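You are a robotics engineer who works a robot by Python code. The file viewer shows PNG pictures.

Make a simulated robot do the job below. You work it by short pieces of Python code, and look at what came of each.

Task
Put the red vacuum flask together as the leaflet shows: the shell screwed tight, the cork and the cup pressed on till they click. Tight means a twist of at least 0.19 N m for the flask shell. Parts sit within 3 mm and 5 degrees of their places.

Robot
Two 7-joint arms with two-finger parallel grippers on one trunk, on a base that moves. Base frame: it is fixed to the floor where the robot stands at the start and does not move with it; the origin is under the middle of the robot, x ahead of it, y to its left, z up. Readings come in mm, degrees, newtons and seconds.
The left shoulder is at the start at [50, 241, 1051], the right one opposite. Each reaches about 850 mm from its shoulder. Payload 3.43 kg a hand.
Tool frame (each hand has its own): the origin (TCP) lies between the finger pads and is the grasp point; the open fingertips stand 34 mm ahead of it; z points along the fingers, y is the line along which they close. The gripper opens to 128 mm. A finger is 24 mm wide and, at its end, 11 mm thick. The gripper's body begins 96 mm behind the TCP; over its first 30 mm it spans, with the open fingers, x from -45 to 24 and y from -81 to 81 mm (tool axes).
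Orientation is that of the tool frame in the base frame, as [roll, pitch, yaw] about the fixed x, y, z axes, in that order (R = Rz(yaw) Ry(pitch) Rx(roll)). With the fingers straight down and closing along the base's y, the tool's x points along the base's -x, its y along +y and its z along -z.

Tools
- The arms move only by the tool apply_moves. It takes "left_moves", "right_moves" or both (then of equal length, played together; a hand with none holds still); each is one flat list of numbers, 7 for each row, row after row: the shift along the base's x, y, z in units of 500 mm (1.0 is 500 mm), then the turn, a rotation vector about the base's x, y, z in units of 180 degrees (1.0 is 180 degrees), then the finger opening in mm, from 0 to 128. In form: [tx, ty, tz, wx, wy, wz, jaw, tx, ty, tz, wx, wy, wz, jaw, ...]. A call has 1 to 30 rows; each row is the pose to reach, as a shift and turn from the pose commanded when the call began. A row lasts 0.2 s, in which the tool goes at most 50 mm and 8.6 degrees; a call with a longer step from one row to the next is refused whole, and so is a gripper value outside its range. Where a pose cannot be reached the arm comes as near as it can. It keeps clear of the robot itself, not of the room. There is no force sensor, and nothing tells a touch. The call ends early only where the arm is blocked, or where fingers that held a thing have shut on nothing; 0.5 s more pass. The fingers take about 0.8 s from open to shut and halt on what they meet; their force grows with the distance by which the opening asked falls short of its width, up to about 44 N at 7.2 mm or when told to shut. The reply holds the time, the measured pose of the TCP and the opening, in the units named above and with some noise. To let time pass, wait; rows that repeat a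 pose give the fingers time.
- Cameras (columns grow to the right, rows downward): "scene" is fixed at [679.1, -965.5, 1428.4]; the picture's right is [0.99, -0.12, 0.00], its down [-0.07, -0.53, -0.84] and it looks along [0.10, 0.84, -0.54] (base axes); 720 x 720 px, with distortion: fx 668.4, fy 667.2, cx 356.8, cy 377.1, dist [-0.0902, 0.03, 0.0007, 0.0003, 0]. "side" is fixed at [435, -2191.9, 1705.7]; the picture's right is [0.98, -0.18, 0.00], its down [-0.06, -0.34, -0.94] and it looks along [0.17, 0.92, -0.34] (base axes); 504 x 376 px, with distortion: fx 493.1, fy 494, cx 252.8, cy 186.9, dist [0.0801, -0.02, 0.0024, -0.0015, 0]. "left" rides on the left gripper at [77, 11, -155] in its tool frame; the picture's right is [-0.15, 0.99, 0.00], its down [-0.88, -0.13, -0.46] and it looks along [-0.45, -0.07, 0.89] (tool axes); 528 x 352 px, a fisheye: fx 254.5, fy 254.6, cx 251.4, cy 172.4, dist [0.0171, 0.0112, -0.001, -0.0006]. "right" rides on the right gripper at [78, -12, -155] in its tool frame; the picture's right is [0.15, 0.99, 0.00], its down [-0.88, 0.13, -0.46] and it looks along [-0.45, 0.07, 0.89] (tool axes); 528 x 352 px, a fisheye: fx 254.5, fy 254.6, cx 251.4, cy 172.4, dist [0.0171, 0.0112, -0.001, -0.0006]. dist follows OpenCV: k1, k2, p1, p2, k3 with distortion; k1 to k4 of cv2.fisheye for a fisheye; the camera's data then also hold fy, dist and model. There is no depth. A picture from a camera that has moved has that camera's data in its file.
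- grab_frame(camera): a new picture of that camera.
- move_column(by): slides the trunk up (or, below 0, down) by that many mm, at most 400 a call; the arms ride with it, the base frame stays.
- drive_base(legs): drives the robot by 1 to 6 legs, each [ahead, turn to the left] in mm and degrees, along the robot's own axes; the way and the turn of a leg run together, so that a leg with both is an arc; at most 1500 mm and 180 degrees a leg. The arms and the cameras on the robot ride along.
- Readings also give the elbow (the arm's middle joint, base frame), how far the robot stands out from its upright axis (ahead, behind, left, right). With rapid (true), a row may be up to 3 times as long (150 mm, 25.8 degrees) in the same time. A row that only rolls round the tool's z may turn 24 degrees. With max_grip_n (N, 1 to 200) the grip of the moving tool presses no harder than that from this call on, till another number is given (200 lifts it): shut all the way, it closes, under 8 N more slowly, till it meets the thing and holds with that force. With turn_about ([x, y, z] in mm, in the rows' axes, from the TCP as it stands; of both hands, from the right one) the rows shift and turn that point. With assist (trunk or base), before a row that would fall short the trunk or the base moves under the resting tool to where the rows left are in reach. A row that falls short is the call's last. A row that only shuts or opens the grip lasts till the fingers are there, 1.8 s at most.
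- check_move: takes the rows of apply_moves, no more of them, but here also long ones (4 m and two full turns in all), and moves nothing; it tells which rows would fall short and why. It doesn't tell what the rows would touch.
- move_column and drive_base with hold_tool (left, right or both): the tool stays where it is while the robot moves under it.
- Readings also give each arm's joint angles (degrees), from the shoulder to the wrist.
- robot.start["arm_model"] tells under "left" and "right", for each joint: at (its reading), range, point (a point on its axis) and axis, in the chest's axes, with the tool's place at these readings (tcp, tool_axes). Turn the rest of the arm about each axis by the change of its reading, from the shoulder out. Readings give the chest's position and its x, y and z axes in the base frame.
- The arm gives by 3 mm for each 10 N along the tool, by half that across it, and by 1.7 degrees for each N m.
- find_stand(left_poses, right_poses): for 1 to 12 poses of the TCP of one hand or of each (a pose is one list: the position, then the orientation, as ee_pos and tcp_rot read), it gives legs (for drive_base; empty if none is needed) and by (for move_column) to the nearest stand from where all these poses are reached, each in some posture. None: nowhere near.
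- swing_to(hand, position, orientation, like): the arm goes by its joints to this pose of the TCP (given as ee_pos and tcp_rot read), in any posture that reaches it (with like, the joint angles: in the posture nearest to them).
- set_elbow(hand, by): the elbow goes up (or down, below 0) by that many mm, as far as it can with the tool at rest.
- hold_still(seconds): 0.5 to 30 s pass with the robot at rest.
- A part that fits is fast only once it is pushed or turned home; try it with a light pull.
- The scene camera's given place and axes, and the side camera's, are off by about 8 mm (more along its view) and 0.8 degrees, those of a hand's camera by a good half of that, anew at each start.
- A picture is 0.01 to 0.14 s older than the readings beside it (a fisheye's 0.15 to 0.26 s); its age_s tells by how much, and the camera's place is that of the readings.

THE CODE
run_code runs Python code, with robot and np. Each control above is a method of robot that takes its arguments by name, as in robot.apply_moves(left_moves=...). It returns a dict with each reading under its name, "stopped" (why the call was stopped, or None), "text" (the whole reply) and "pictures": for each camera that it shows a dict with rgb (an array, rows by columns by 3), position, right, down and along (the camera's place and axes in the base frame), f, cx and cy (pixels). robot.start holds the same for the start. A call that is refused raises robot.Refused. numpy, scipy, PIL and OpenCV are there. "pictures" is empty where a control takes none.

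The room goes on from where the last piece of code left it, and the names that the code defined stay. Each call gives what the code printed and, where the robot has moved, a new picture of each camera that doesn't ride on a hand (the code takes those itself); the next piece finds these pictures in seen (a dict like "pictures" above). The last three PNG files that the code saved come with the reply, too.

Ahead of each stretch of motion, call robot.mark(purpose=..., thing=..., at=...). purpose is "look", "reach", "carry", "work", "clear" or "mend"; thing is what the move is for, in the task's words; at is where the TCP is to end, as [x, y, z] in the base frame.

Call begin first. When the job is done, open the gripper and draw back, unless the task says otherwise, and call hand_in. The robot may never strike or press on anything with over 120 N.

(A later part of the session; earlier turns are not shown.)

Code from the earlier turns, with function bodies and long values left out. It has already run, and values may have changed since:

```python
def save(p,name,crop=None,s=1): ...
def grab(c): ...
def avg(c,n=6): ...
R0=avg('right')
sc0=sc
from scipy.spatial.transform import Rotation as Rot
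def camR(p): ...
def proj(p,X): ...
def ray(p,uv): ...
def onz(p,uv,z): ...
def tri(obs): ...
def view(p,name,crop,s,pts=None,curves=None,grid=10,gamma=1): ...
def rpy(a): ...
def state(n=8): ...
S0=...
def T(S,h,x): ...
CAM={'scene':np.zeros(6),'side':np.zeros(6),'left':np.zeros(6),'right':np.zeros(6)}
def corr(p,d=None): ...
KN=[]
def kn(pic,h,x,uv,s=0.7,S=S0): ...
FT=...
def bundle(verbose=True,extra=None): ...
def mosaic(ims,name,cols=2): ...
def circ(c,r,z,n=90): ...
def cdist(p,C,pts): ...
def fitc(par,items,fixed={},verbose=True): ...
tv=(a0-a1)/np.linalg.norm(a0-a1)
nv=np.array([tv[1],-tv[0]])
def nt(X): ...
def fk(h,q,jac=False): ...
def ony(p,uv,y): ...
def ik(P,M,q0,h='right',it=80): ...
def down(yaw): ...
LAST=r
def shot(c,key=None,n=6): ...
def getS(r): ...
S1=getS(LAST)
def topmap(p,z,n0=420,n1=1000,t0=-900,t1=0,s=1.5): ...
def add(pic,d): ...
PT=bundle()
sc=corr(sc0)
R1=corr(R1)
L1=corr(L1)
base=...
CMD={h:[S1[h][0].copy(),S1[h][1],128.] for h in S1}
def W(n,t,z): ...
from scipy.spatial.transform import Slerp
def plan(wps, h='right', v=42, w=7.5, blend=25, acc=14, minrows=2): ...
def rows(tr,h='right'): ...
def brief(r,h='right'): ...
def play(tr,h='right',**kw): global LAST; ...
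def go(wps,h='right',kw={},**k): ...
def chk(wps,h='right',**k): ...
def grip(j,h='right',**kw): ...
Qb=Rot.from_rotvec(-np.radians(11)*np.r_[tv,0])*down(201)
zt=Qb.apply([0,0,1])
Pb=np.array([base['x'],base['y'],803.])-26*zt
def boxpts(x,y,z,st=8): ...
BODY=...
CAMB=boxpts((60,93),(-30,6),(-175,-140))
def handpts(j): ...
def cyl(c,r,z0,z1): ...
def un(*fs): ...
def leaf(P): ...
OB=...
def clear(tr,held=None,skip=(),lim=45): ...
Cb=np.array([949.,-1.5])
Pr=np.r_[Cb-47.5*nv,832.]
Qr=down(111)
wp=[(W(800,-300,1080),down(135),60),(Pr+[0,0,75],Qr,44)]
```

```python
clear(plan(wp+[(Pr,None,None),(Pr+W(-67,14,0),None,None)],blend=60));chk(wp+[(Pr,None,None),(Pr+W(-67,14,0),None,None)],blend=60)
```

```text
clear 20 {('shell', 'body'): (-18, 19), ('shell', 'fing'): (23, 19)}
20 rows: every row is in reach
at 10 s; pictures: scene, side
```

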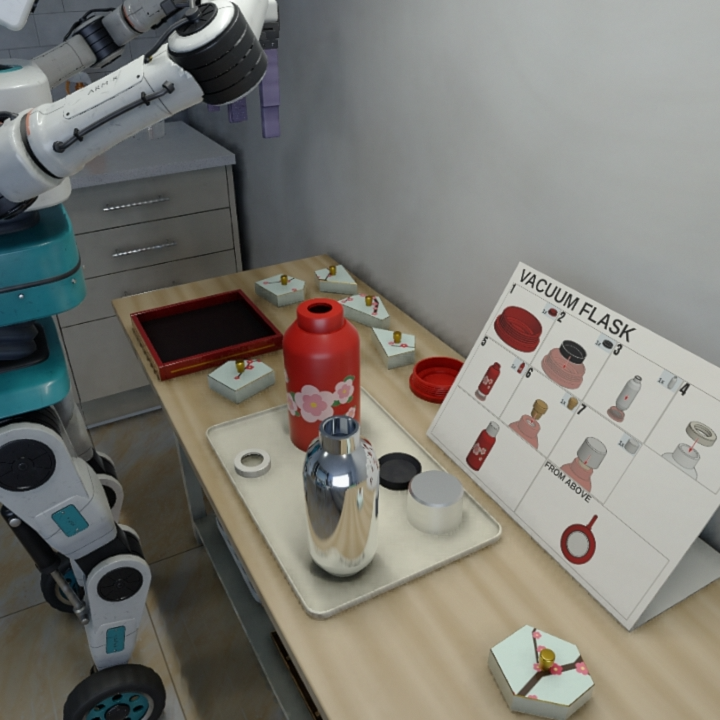

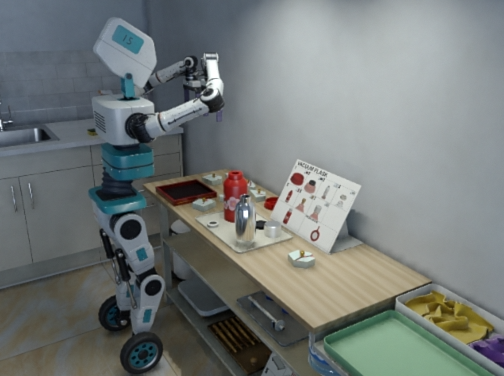

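```python
Ct=W(820,-328,0)[:2]
def pinch(c,yaw,z):
    a=np.radians(yaw+90);return (np.r_[c+47.5*np.array([np.cos(a),np.sin(a)]),z],down(yaw),None)
for y0,y1 in [(111,166),(125,170),(135,180),(140,190)]:
    a=pinch(Cb,y0,832);wp=[(W(800,-320,1080),down(y0+10),60),(a[0]+[0,0,75],a[1],40)]
    full=wp+[a,(a[0]+[0,0,1],None,4),pinch((Cb+Ct)/2,(y0+y1)/2,838),pinch(Ct,y1,832)]
    print(y0,y1);clear(plan(full,blend=10,v=20));chk(full,blend=10)
```

```text
111 166
clear 36 {('shell', 'body'): (6, 31), ('shell', 'cam'): (11, 35)}
27 rows: every row is in reach
125 170
clear 34 {('wall', 'body'): (42, 23), ('shell', 'body'): (18, 29), ('shell', 'cam'): (10, 33)}
24 rows: every row is in reach
135 180
clear 35 {('wall', 'body'): (37, 26), ('shell', 'body'): (33, 29), ('leaf', 'body'): (37, 34), ('shell', 'cam'): (10, 34)}
23 rows: every row is in reach
140 190
clear 35 {('wall', 'body'): (35, 26), ('shell', 'body'): (40, 27), ('leaf', 'body'): (21, 34), ('shell', 'cam'): (15, 34)}
23 rows: every row is in reach
at 10 s; pictures: scene, side
```

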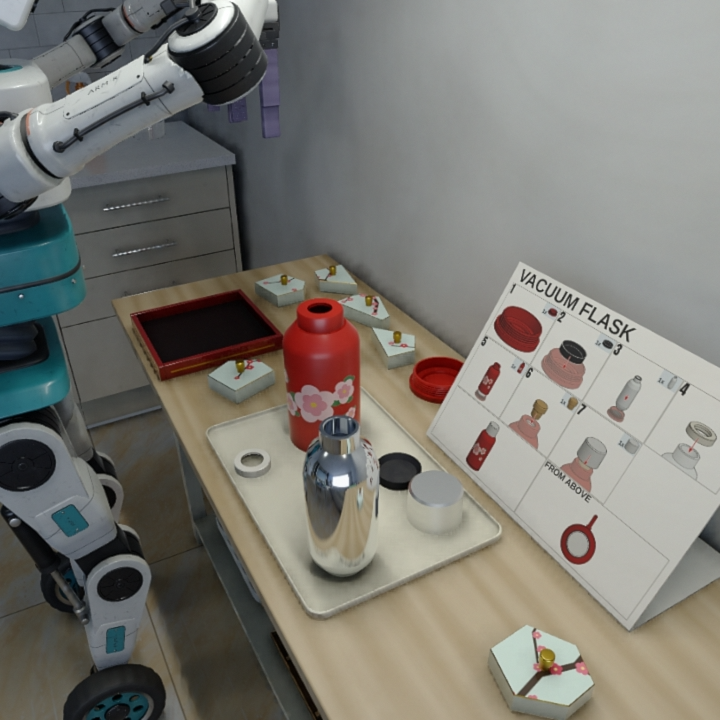

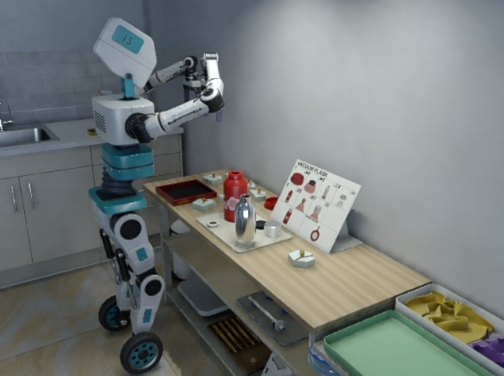

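```python
a=pinch(Cb,135,832);wp=[(W(800,-330,1090),down(145),60),(a[0]+[0,0,60],a[1],36)]
robot.mark(purpose='reach',thing='flask base',at=list(map(float,a[0])))
clear(plan(wp,blend=70))
go(wp,blend=70)
S2=getS(LAST);R2=shot('right','R2');sc2=shot('scene','sc2')
view(R2,'a.png',(0,0,528,352),2.8,grid=20,pts=proj(R2,np.array(list(PT.values()))),curves=[circ(Cb,49,811)])
view(sc2,'b.png',(360,260,490,410),8,pts=proj(sc2,T(S2,'right',[[x,y,34] for x in(-12,12) for y in (-29,-18,18,29)])))
```

```text
clear 16 {('wall', 'body'): (37, 15)}
t 13.5 pos [916.7 -34.1 893.1] rot [-179.9, -0.3, 135.0] gap 36.0 | err [1.29 0.99 1.1 ] [0.14 0.28 0.  ] | q [  86.   32. -104.   45.  -80.   76. -103.] elbow [ 659. -175. 1198.] chest 1220.5 
["right joints allow a turn about the tool's z of: [280.0, -70.0]"]
at 13 s; pictures: scene, side, a.png, b.png
```

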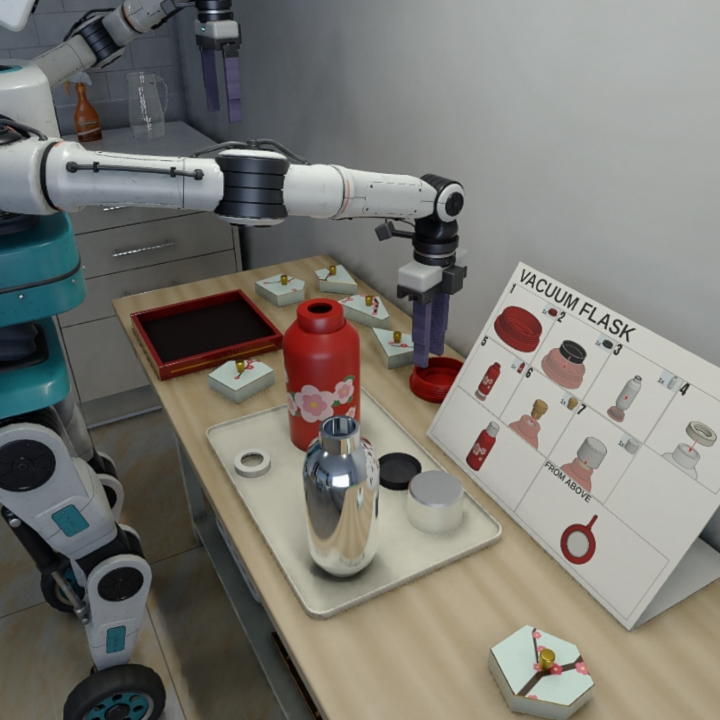

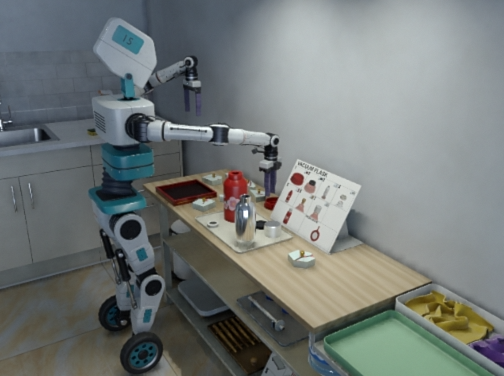

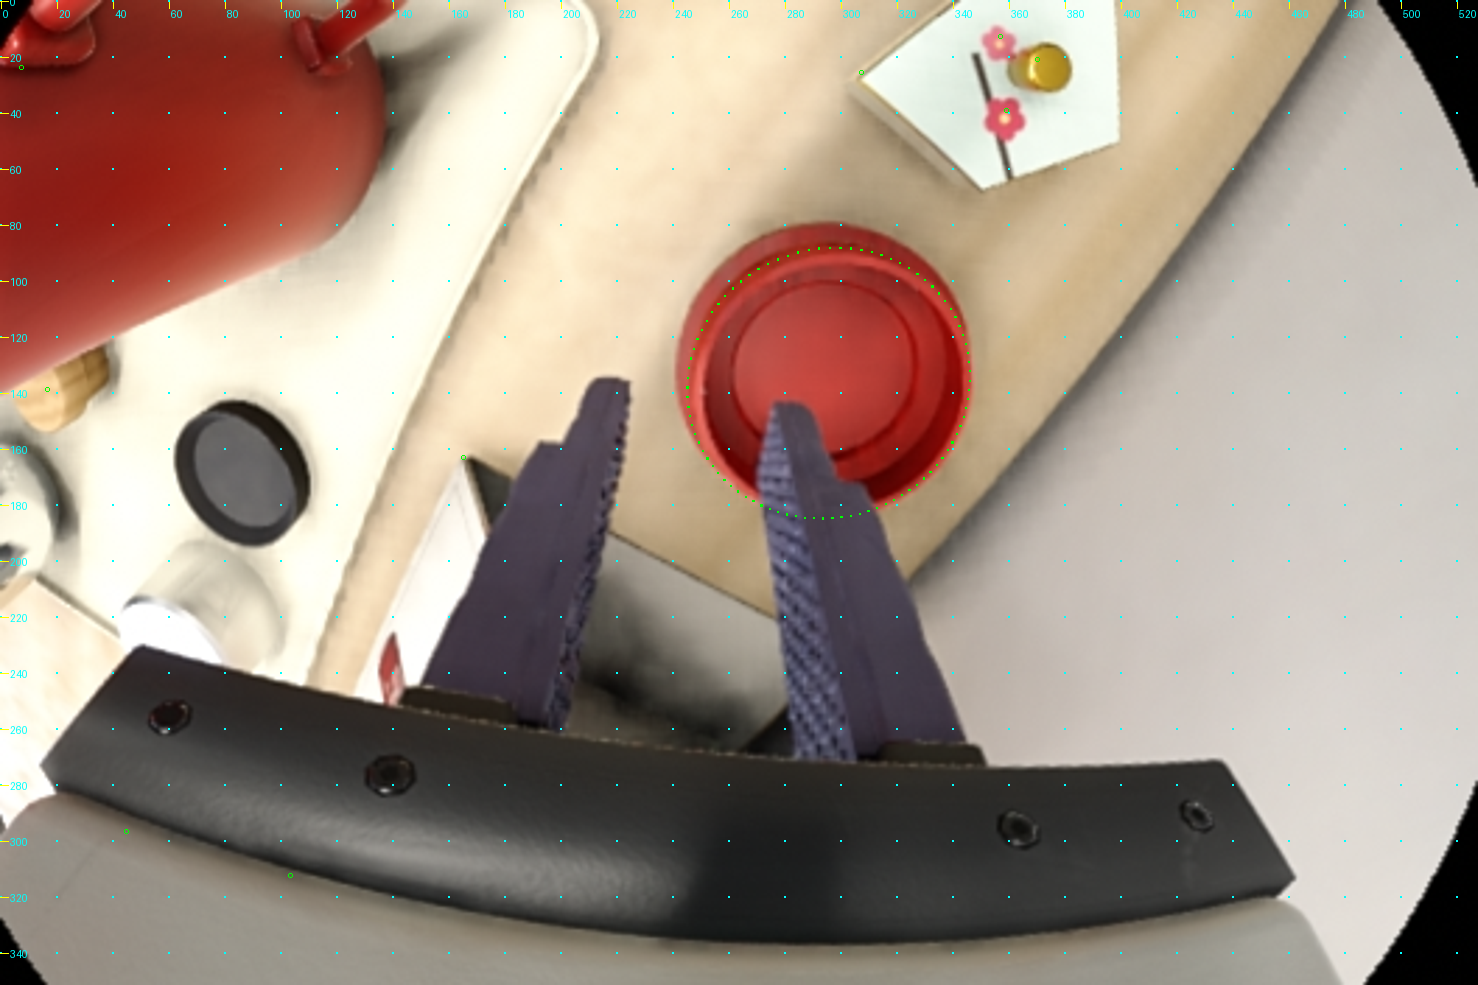

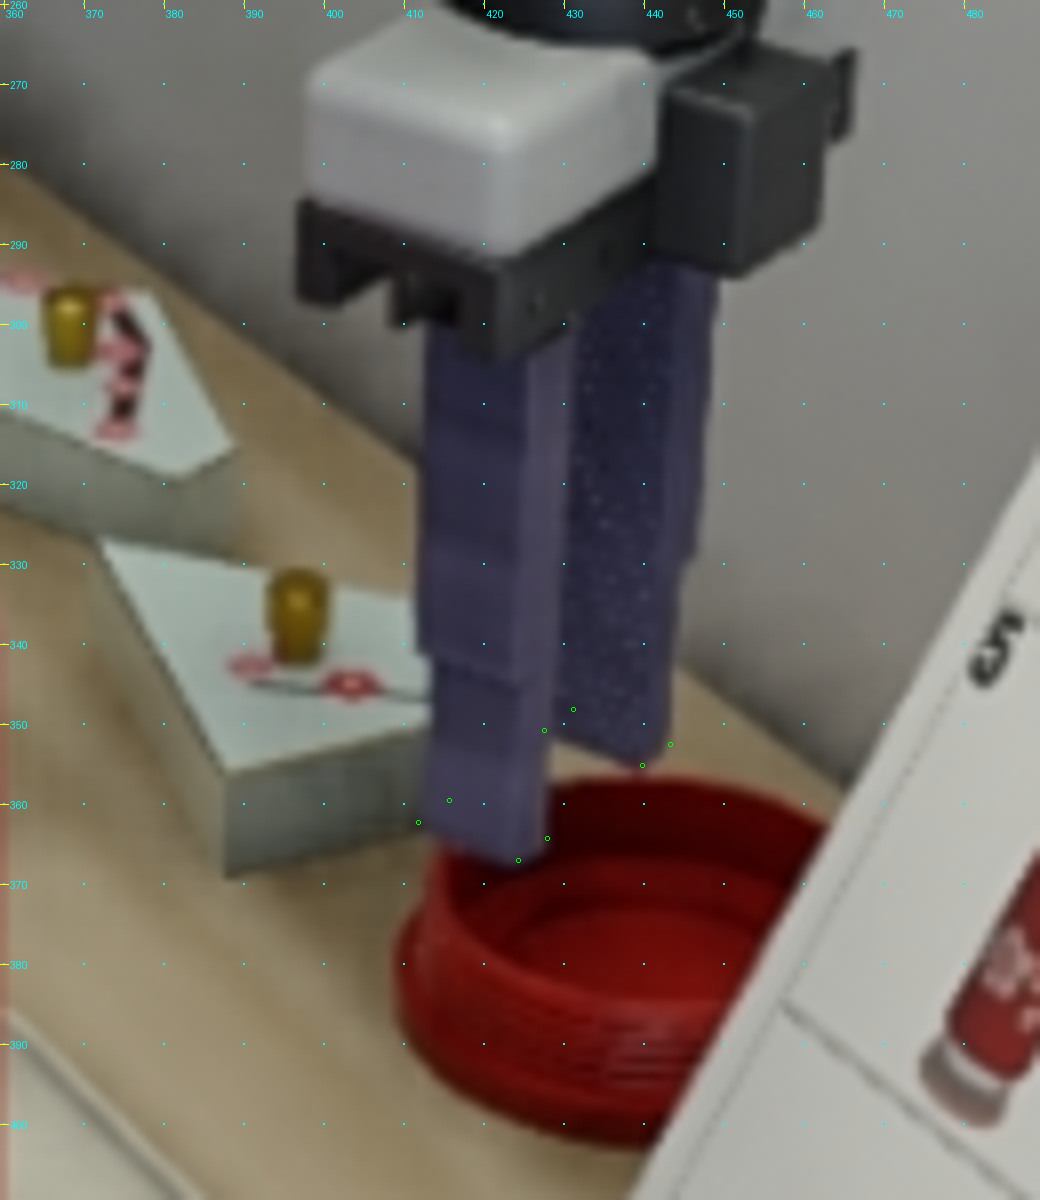

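```python
view(R2,'a.png',(195,0,410,195),7)
view(R2,'b.png',(0,115,180,245),8,gamma=.7)
```

```text
at 13 s; pictures: a.png, b.png
```

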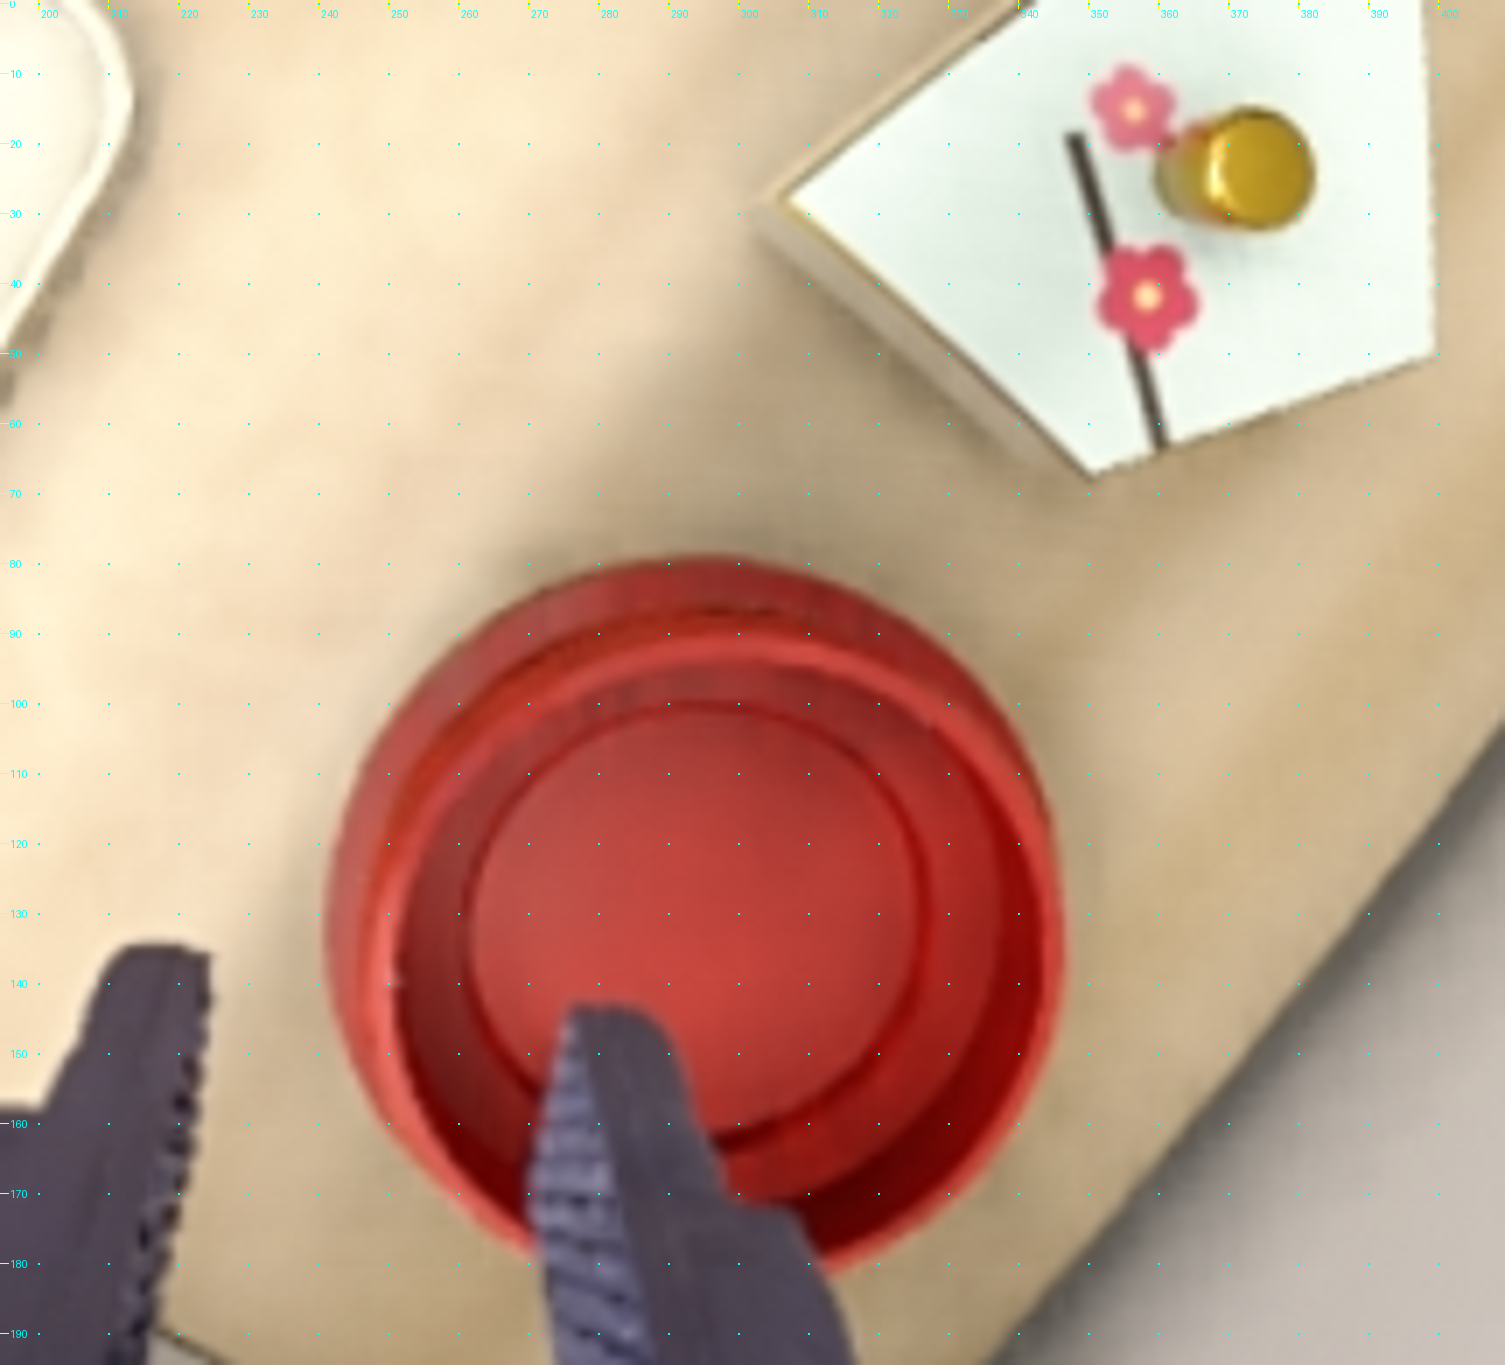

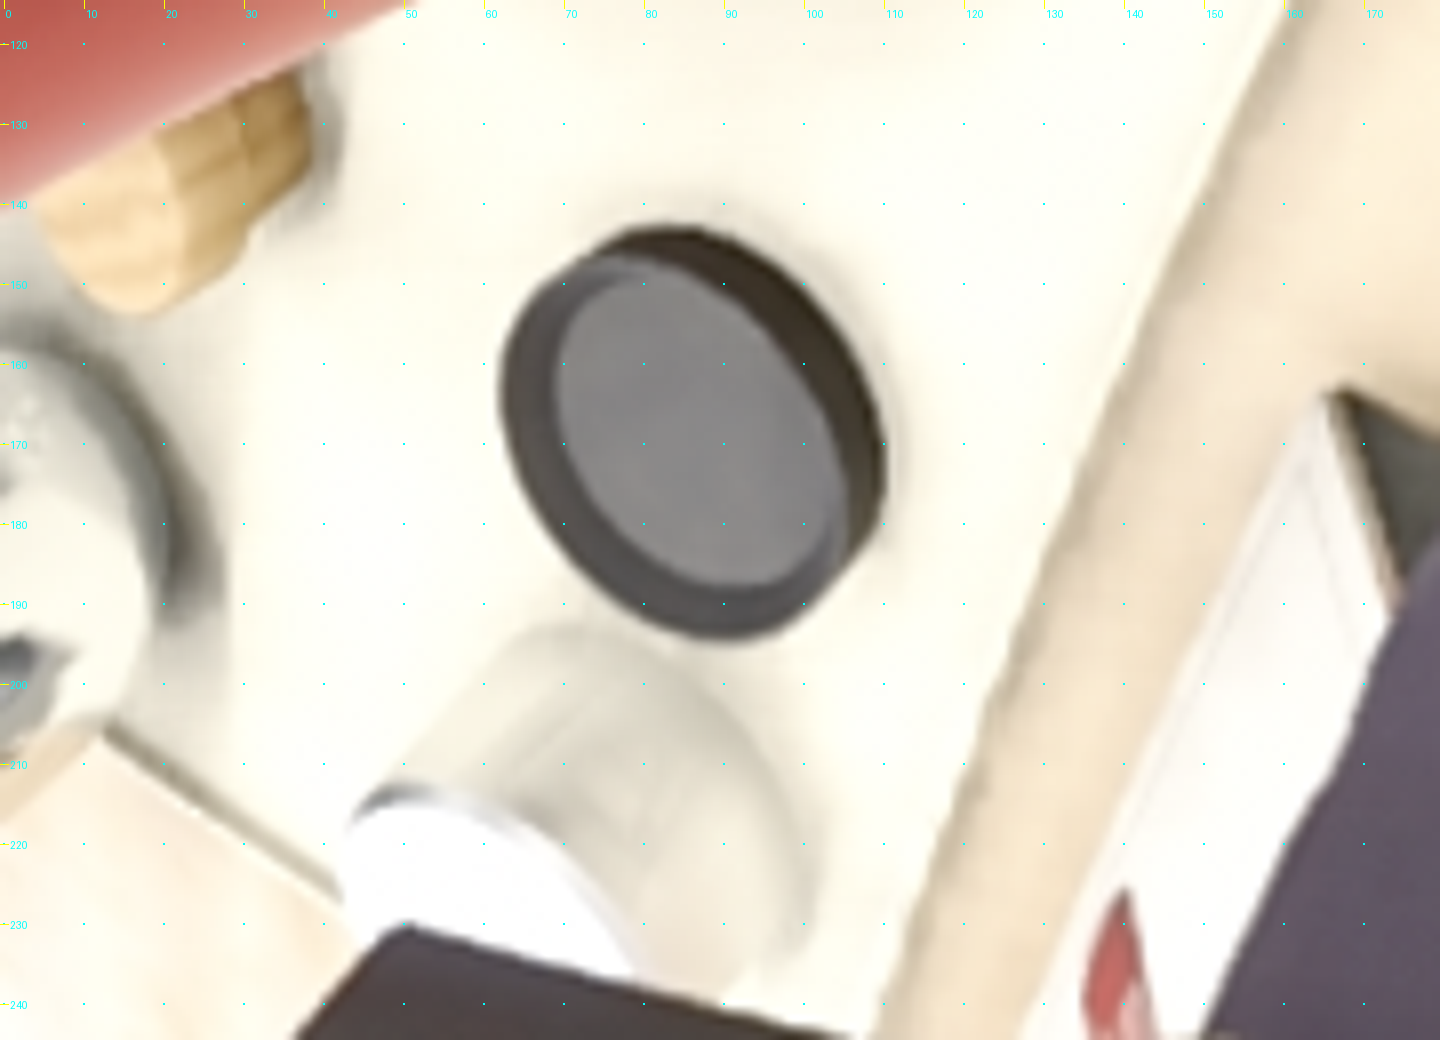

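```python
add('R2',dict(f3a=(358.3,41.8),f3b=(356.5,15),p3a=(305.8,28),knob3=(370.8,23.7),leafB=(165,163.3),p3c=(350.3,67.8),p3d=(399.8,50)))
add('R1',dict(p3c=(195.6,169.3),p3d=(213,181.8)));add('L1',dict(p3c=(93,184.3),p3d=(109.5,191.2)))
kn('R2','right',[12,18,34],(275.8,142.6),.5,S2);kn('R2','right',[12,-18,34],(224.6,135.4),.5,S2);kn('R2','right',[-12,18,34],(269.8,171),1,S2)
kn('sc2','right',[-12,18,34],(439.6,355.8),.5,S2);kn('sc2','right',[0,-28,33.5],(418.5,365.6),.7,S2);kn('sc2','right',[-12,-18,34],(427.7,365.3),.7,S2)
PT=bundle(False);print(CAM)
for k in ['p3a','f3a','leafB','ring','shell','liner','corktop']: print(k,PT[k])
BI=[(sc,'r1','z1',[(439,356.4),(425,358.2),(417,362.3),(412.8,369),(455,358.8),(462,362),(420,380),(430,384.3),(442,385.8)]),(sc,'r0','z0',[(409,385),(413,392),(420,397.4),(430,401.6),(440,403.2)]),(R1,'r1','z1',[(167,182),(156,179),(151,174.5),(177,179)]),
(R2,'r1','z1',[(346.6,137),(340,160),(330,171.5),(315,181.2),(268,178.5),(255,166),(300,89.6),(275,95.3),(247.8,140)]),(R2,'ri','z1',[(300,93.5),(343.3,136),(251,140),(330,167),(262,168.5)]),
(R2,'r0','z2',[(240.8,132),(250,100.5),(270,84.3),(294,78.7),(320,85.3),(337,101)]),(sc,'r0','z2',[(440,397.3),(425,394.5),(408.6,380),(412,372.8)]),
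(R2,'rs','z3',[(294,99.7),(261,133),(327.6,131),(300,163.8),(315,156.5)]),(R2,'rs','z4',[(325.3,130),(300,161),(315,154)]),(R2,'ri','z3',[(337.4,128),(330,154),(315,168)]),(sc,'ri','z3',[(439,366.5),(425,369)]),(sc,'rs','z3',[(439,371)]),(sc,'rs','z4',[(439,373.7),(425,377)])]
base=fitc(dict(x=947,y=-4,r1=48,z1=812,r0=53,z0=782,ri=45,z2=792,rs=35,z3=793,z4=788),BI)
PI=[(sc,'r','z1',[(397,452.2),(385,454.5),(379,458.5),(410,454.8),(418,460.5),(420.8,467),(398,482.7),(387,480.7)]),(sc,'r','z0',[(380,483.8),(388,488),(398,489.7),(406,488.7)]),(R0,'r','z0',[(186,251.3),(180,253),(194,252.5)]),
(R2,'r','z1',[(61.7,164),(65,153),(68,182),(78,191.7),(90,195.2),(99,192),(78,146.3),(90,150.8),(100,162),(105.6,178)]),(R2,'r','z0',[(83,142.4),(95,146),(105,157.5),(110.4,174)]),(R2,'ri','z2',[(69,164),(72,152.5),(77,182),(91,187.8),(101,183.5)]),(sc,'ri','z2',[(397,458.7),(385,462),(410,462.5),(416.3,471)])]
pad=fitc(dict(x=833,y=-227,r=33,z1=797,z0=785,ri=30,z2=789),PI)
print(np.std([grab('right')['position'] for _ in range(5)],0), S2['right'][1].inv().apply(R2['raw']['position']-S2['right'][0]), S1['right'][1].inv().apply(R1['raw']['position']-S1['right'][0]))
```

```text
kn R0 [333.2 152.3] [-1.01 -0.05]
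kn R0 [325.5 178. ] [-1.44  1.14]
kn R0 [165.2 127.7] [0.51 1.44]
kn R0 [164. 157.] [1.4  1.07]
kn sc0 [ 76. 331.] [ 1.33 -1.64]
kn sc0 [178.8 227. ] [-1.51 -0.19]
kn R2 [275.8 142.6] [-1.22 -0.78]
kn R2 [224.6 135.4] [ 1.81 -0.35]
kn R2 [269.8 171. ] [-0.93 -0.74]
kn sc2 [418.5 365.6] [-0.41 -0.93]
ring R0 [0.45 1.04]
trayC sc0 [-0.95 -0.03]
p2a R0 [ 1.33 -0.18]
{'scene': array([ 7.89, -2.87, 10.73,  0.14,  0.18, -0.37]), 'side': array([ 1.34, -0.21, -6.14,  0.08, -0.15,  0.06]), 'left': array([ 2.74, -1.39, -6.93, -0.02, -0.01,  0.2 ]), 'right': array([ 2.94, -2.97, 11.85,  0.39, -0.03, -0.06])}
p3a [867.75  63.01 808.91]
f3a [902.73  97.59 809.65]
leafB [ 895.18 -138.25  782.52]
ring [ 624.52 -179.08  795.96]
shell [ 737.89 -112.51 1002.89]
liner [ 737.87 -378.91  991.47]
corktop [ 737.99 -267.52  812.42]
{'x': 950.4, 'y': -0.7, 'r1': 49.0, 'z1': 810.7, 'r0': 55.7, 'z0': 781.5, 'ri': 45.3, 'z2': 791.1, 'rs': 34.9, 'z3': 790.4, 'z4': 782.8} rms 0.53
{'x': 833.2, 'y': -227.5, 'r': 33.8, 'z1': 797.1, 'z0': 784.2, 'ri': 27.4, 'z2': 789.7} rms 0.38
[0. 0. 0.] [  77.75  -12.29 -154.87] [  75.55  -12.08 -155.5 ]
at 13 s; pictures: none, as the robot has not moved
```

```python
# the visible inner faces lie ~1.1 mm outside the read gap: correct the known points
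SS={'R0':S0,'L0':S0,'sc0':S0,'sd0':S0,'R2':S2,'sc2':S2}
K2=[]
for k,X,uv,s in KN:
    S=SS[k];h=min(['left','right'],key=lambda h:np.linalg.norm(X-S[h][0]))
    x=S[h][1].inv().apply(X-S[h][0])
    if abs(abs(x[1])-S[h][2]/2)<1: x[1]+=1.1*np.sign(x[1])
    K2.append((k,T(S,h,x),uv,s))
KN=K2
PT=bundle(False);print(CAM)
base=fitc(dict(x=947,y=-4,r1=48,z1=812,r0=53,z0=782,ri=45,z2=792,rs=35,z3=793,z4=788),BI)
MOUNT=[]
def mount(S,p):
    raw=p.get('raw',p);u,_,vt=np.linalg.svd(camR(raw));
    m=(S['right'][1].inv().apply(raw['position']-S['right'][0]),S['right'][1].inv()*Rot.from_matrix((u@vt).T));MOUNT.append(m)
    return np.r_[m[0],m[1].as_rotvec(degrees=True)]
print(mount(S0,R0),mount(S2,R2))
CMD['right'][0]=S2['right'][0].copy();CMD['right'][1]=S2['right'][1]
Cb=np.array([base['x'],base['y']])
def pinch(c,yaw,z):
    a=np.radians(yaw+90);return (np.r_[c+46.4*np.array([np.cos(a),np.sin(a)]),z],down(yaw),None)
a=pinch(Cb,135,831.5)
go([(a[0],a[1],24)])
grip(0,max_grip_n=15)
robot.mark(purpose='carry',thing='flask base',at=list(map(float,pinch(Ct,185,831.5)[0])))
go([(a[0]+[0,0,5],None,None)])
S3=getS(LAST);R3=shot('right','R3');sc3=shot('scene','sc3');print(mount(S3,R3))
view(R3,'a.png',(0,0,528,352),2,grid=20)
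mosaic([view(sc2,None,(390,330,480,410),8),view(sc3,None,(390,330,480,410),8)],'b.png')
```

```text
kn R0 [325.5 178. ] [-0.76  1.02]
kn R0 [165.2 127.7] [-0.43  1.31]
kn L0 [325.5 157. ] [ 0.9  -0.43]
kn sc0 [ 76. 331.] [ 1.09 -1.09]
kn sc0 [178.8 227. ] [-1.28  0.13]
kn R0 [446. 221.] [-1.1   0.18]
ring R0 [0.36 1.  ]
trayC sc0 [-0.96 -0.01]
p2a R0 [ 1.33 -0.18]
{'scene': array([ 8.65, -1.69, 10.83,  0.05,  0.22, -0.37]), 'side': array([ 1.94,  0.7 , -5.76,  0.04, -0.14,  0.07]), 'left': array([ 2.42, -1.37, -8.91,  0.02, -0.08,  0.2 ]), 'right': array([ 3.04, -2.88, 10.55,  0.42, -0.03, -0.05])}
{'x': 950.4, 'y': -0.4, 'r1': 49.1, 'z1': 811.3, 'r0': 55.9, 'z0': 782.2, 'ri': 45.5, 'z2': 791.7, 'rs': 35.0, 'z3': 791.1, 'z4': 783.5} rms 0.53
[  78.18  -12.14 -154.    -22.29  -19.25   79.85] [  77.75  -12.29 -154.87  -22.38  -19.32   79.77]
t 14.8 pos [916.5 -35.2 830.8] rot [179.5, 0.3, 135.1] gap 24.5 | err [-1.1 -2.  -0.7] [ 0.14 -0.57  0.1 ] | q [  79.   29. -104.   38.  -81.   70. -105.] elbow [ 657. -159. 1162.] chest 1220.5 
["right joints allow a turn about the tool's z of: [280.0, -60.0]"]
t 17.1 pos [916.4 -35.4 830.7] rot [179.7, 0.5, 135.1] gap 5.4 | err [-1.2 -2.2 -0.8] [-0.14 -0.57  0.1 ] | q [  79.   29. -104.   38.  -81.   70. -106.] elbow [ 658. -157. 1165.] chest 1220.5 
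["right joints allow a turn about the tool's z of: [280.0, -60.0]"]
t 17.8 pos [915.6 -35.2 836.2] rot [179.7, 0.3, 135.2] gap 5.4 | err [-2.  -2.  -0.3] [ 0.   -0.42  0.2 ] | q [  80.   29. -104.   39.  -81.   71. -105.] elbow [ 658. -158. 1166.] chest 1220.5 
["right joints allow a turn about the tool's z of: [280.0, -60.0]"]
[  78.78  -10.02 -154.47  -22.33  -19.43   79.93]
at 18 s; pictures: scene, side, a.png, b.png
```

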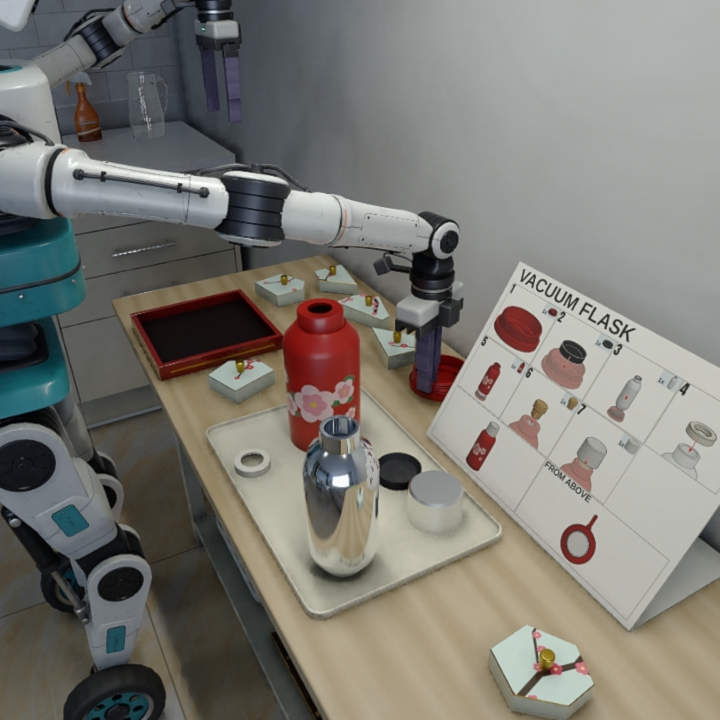

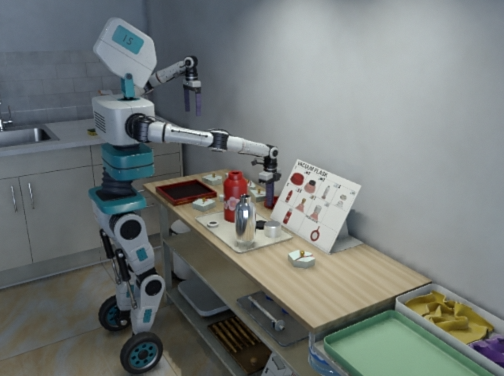

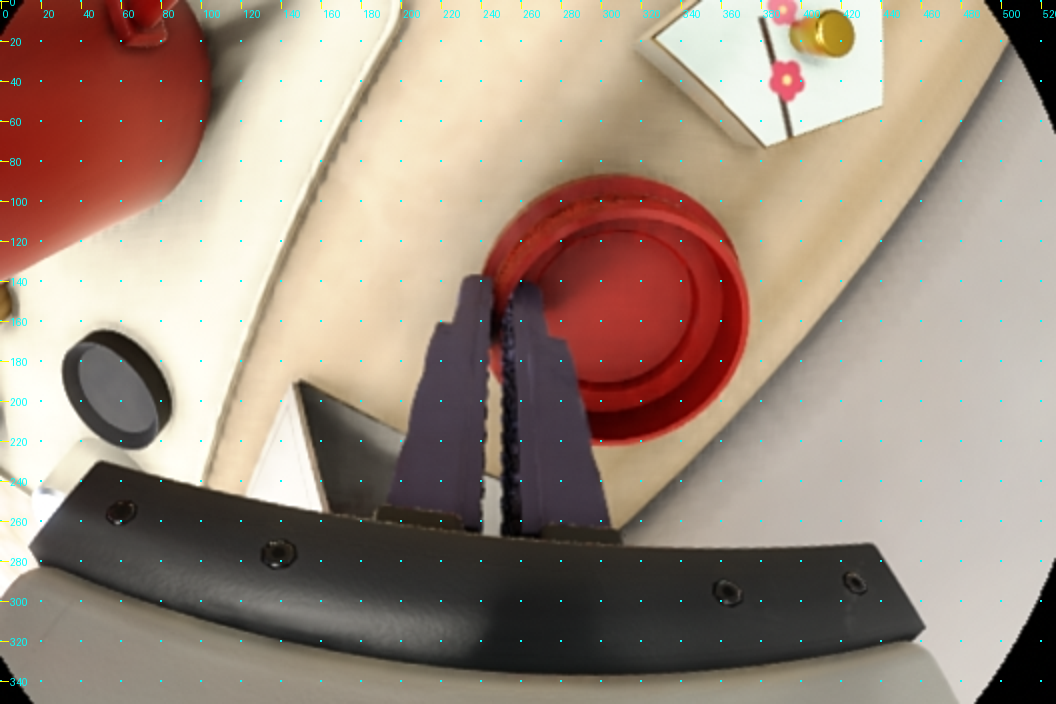

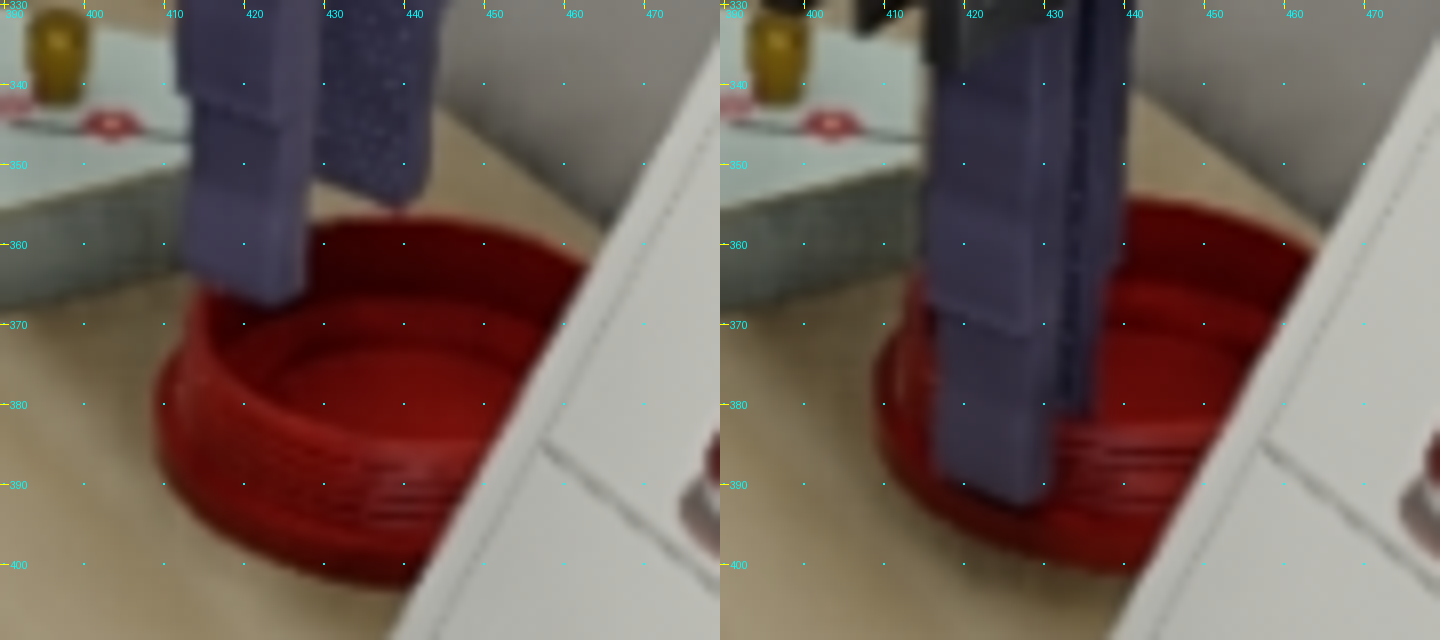

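```python
CAMB=boxpts((60,105),(-35,10),(-205,-150))
wp=[pinch((Cb+Ct)/2,162,838),pinch(Ct,185,837),pinch(Ct,185,831.2)]
clear(plan(wp,blend=8))
go(wp,blend=8,acc=10)
robot.mark(purpose='clear',thing='flask base',at=list(map(float,CMD['right'][0]+[0,0,45])))
grip(20)
p=CMD['right'][0]
go([(p+[0,0,25],None,20),(p+W(-3,-6,50),down(180),24)],blend=10)
S4=getS(LAST);R4=shot('right','R4');sc4=shot('scene','sc4');print(mount(S4,R4))
view(R4,'a.png',(0,0,528,352),2.8,grid=20,pts=proj(R4,np.array(list(PT.values()))),curves=[circ(Ct,49,811.3),circ((833.2,-227.5),33.8,797)])
view(corr(R3),'b.png',(10,145,110,235),12,gamma=.6)
```

```text
clear 10 {('shell', 'body'): (37, 1), ('leaf', 'body'): (28, 9), ('wall', 'body'): (35, 0), ('shell', 'cam'): (5, 9)}
t 20.3 pos [886.2 -59.1 830.2] rot [179.9, 0.2, -174.8] gap 5.4 | err [-0.93 -0.86 -1.  ] [ 0.12 -0.19  0.2 ] | q [  81.   39. -106.   56.  -83.   68. -148.] elbow [ 654. -211. 1176.] chest 1220.5 
["right joints allow a turn about the tool's z of: [320.0, -20.0]"]
t 21.0 pos [886.  -60.5 829.3] rot [179.9, 0.2, -174.8] gap 20.3 | err [-1.13 -2.26 -1.9 ] [ 0.12 -0.19  0.2 ] | q [  81.   39. -106.   56.  -83.   68. -148.] elbow [ 650. -213. 1178.] chest 1220.4 
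["right joints allow a turn about the tool's z of: [320.0, -20.0]"]
t 22.2 pos [884.8 -66.2 880. ] rot [179.7, 0.1, -179.6] gap 23.4 | err [-1.68 -1.28 -1.2 ] [ 0.3 -0.1  0.4] | q [  86.   43. -105.   61.  -84.   73. -142.] elbow [ 647. -228. 1202.] chest 1220.4 
["right joints allow a turn about the tool's z of: [310.0, -30.0]"]
[  78.61  -11.14 -155.2   -22.3   -19.35   80.02]
at 22 s; pictures: scene, side, a.png, b.png
```

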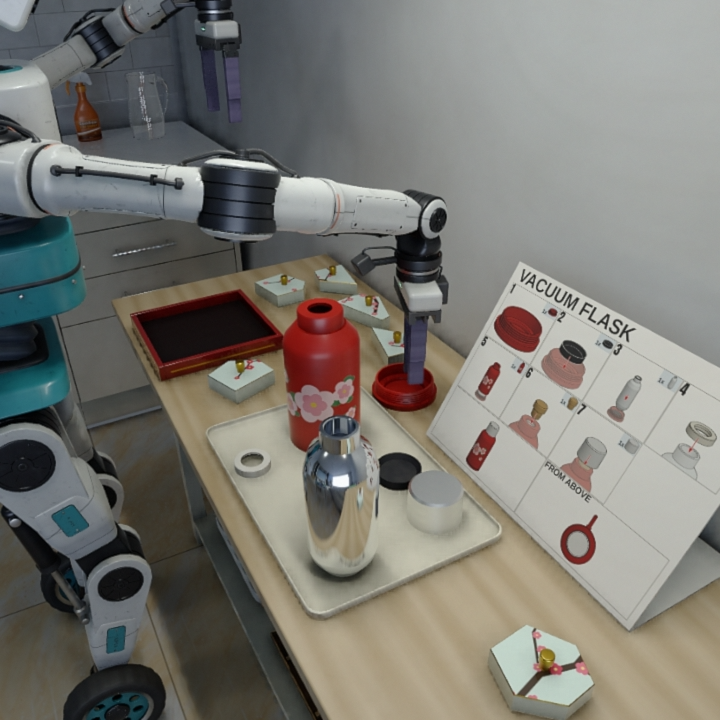

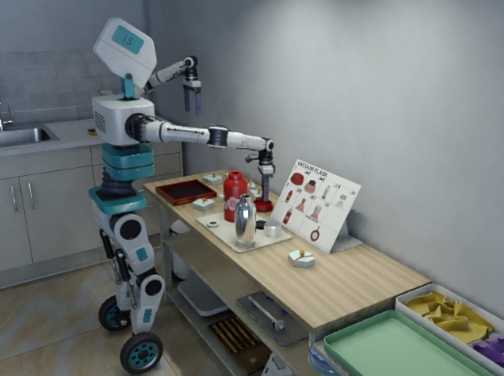

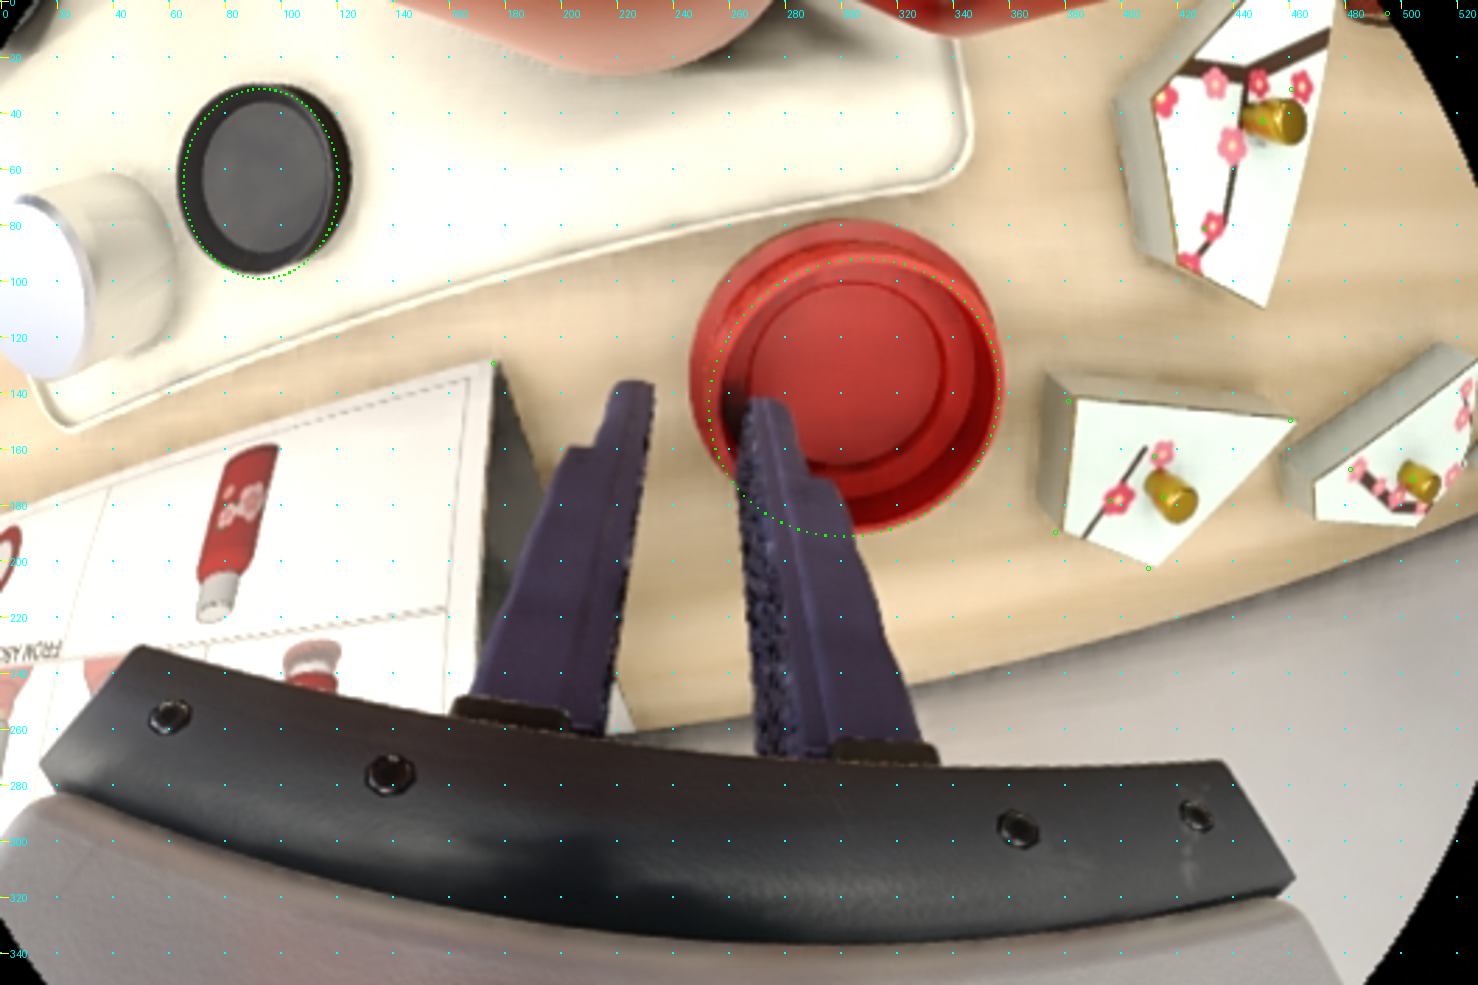

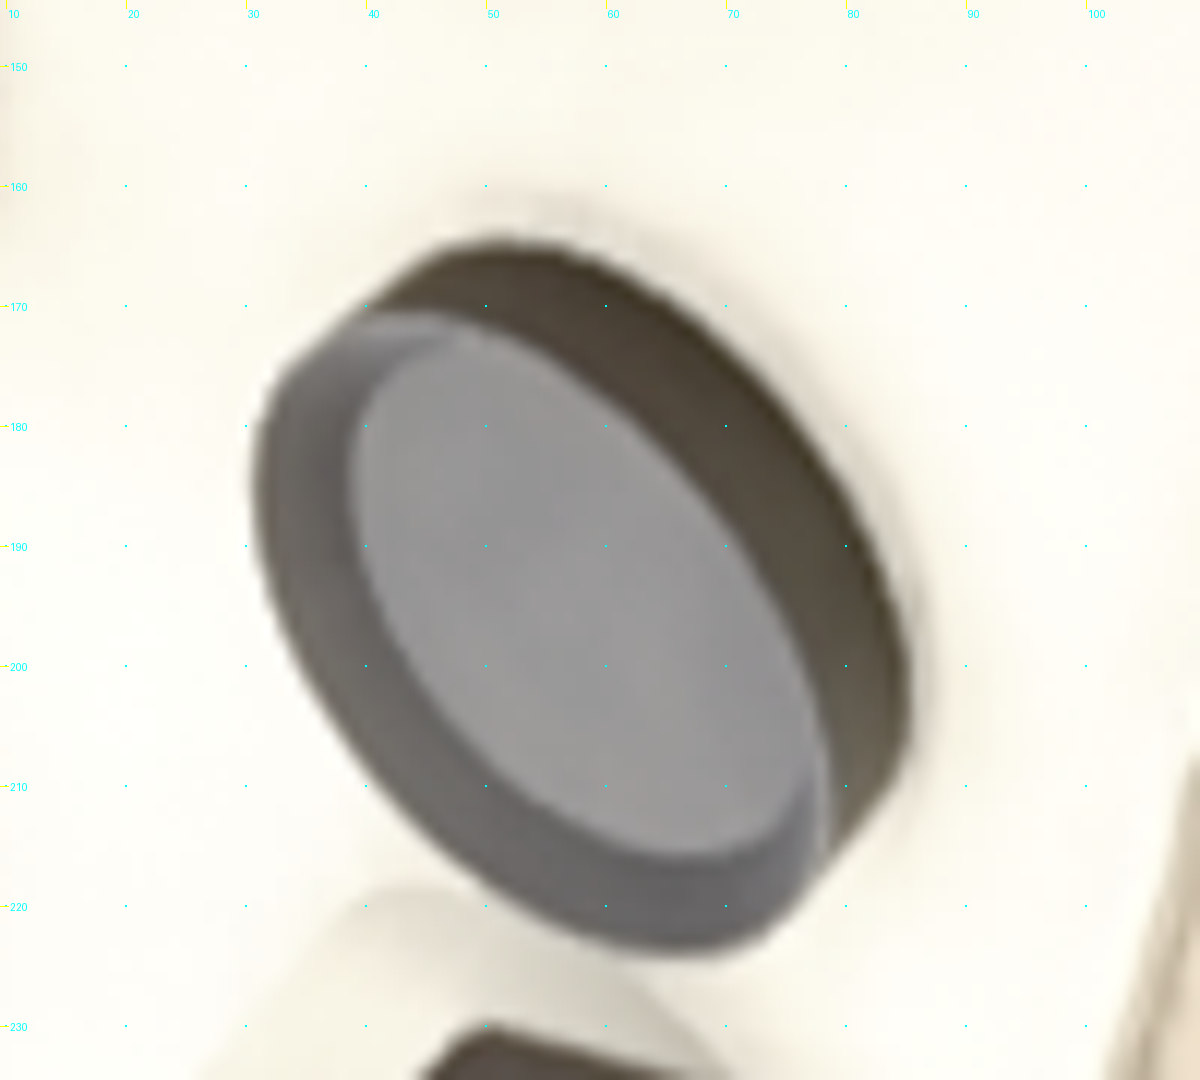

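```python
view(R4,'a.png',(360,0,528,215),6.5)
view(R4,'b.png',(0,20,190,160),7.5,gamma=.8)
mosaic([view(R3,None,(310,0,450,80),8),view(R3,None,(130,125,270,205),8)],'c.png',1)
```

```text
at 22 s; pictures: a.png, b.png, c.png
```

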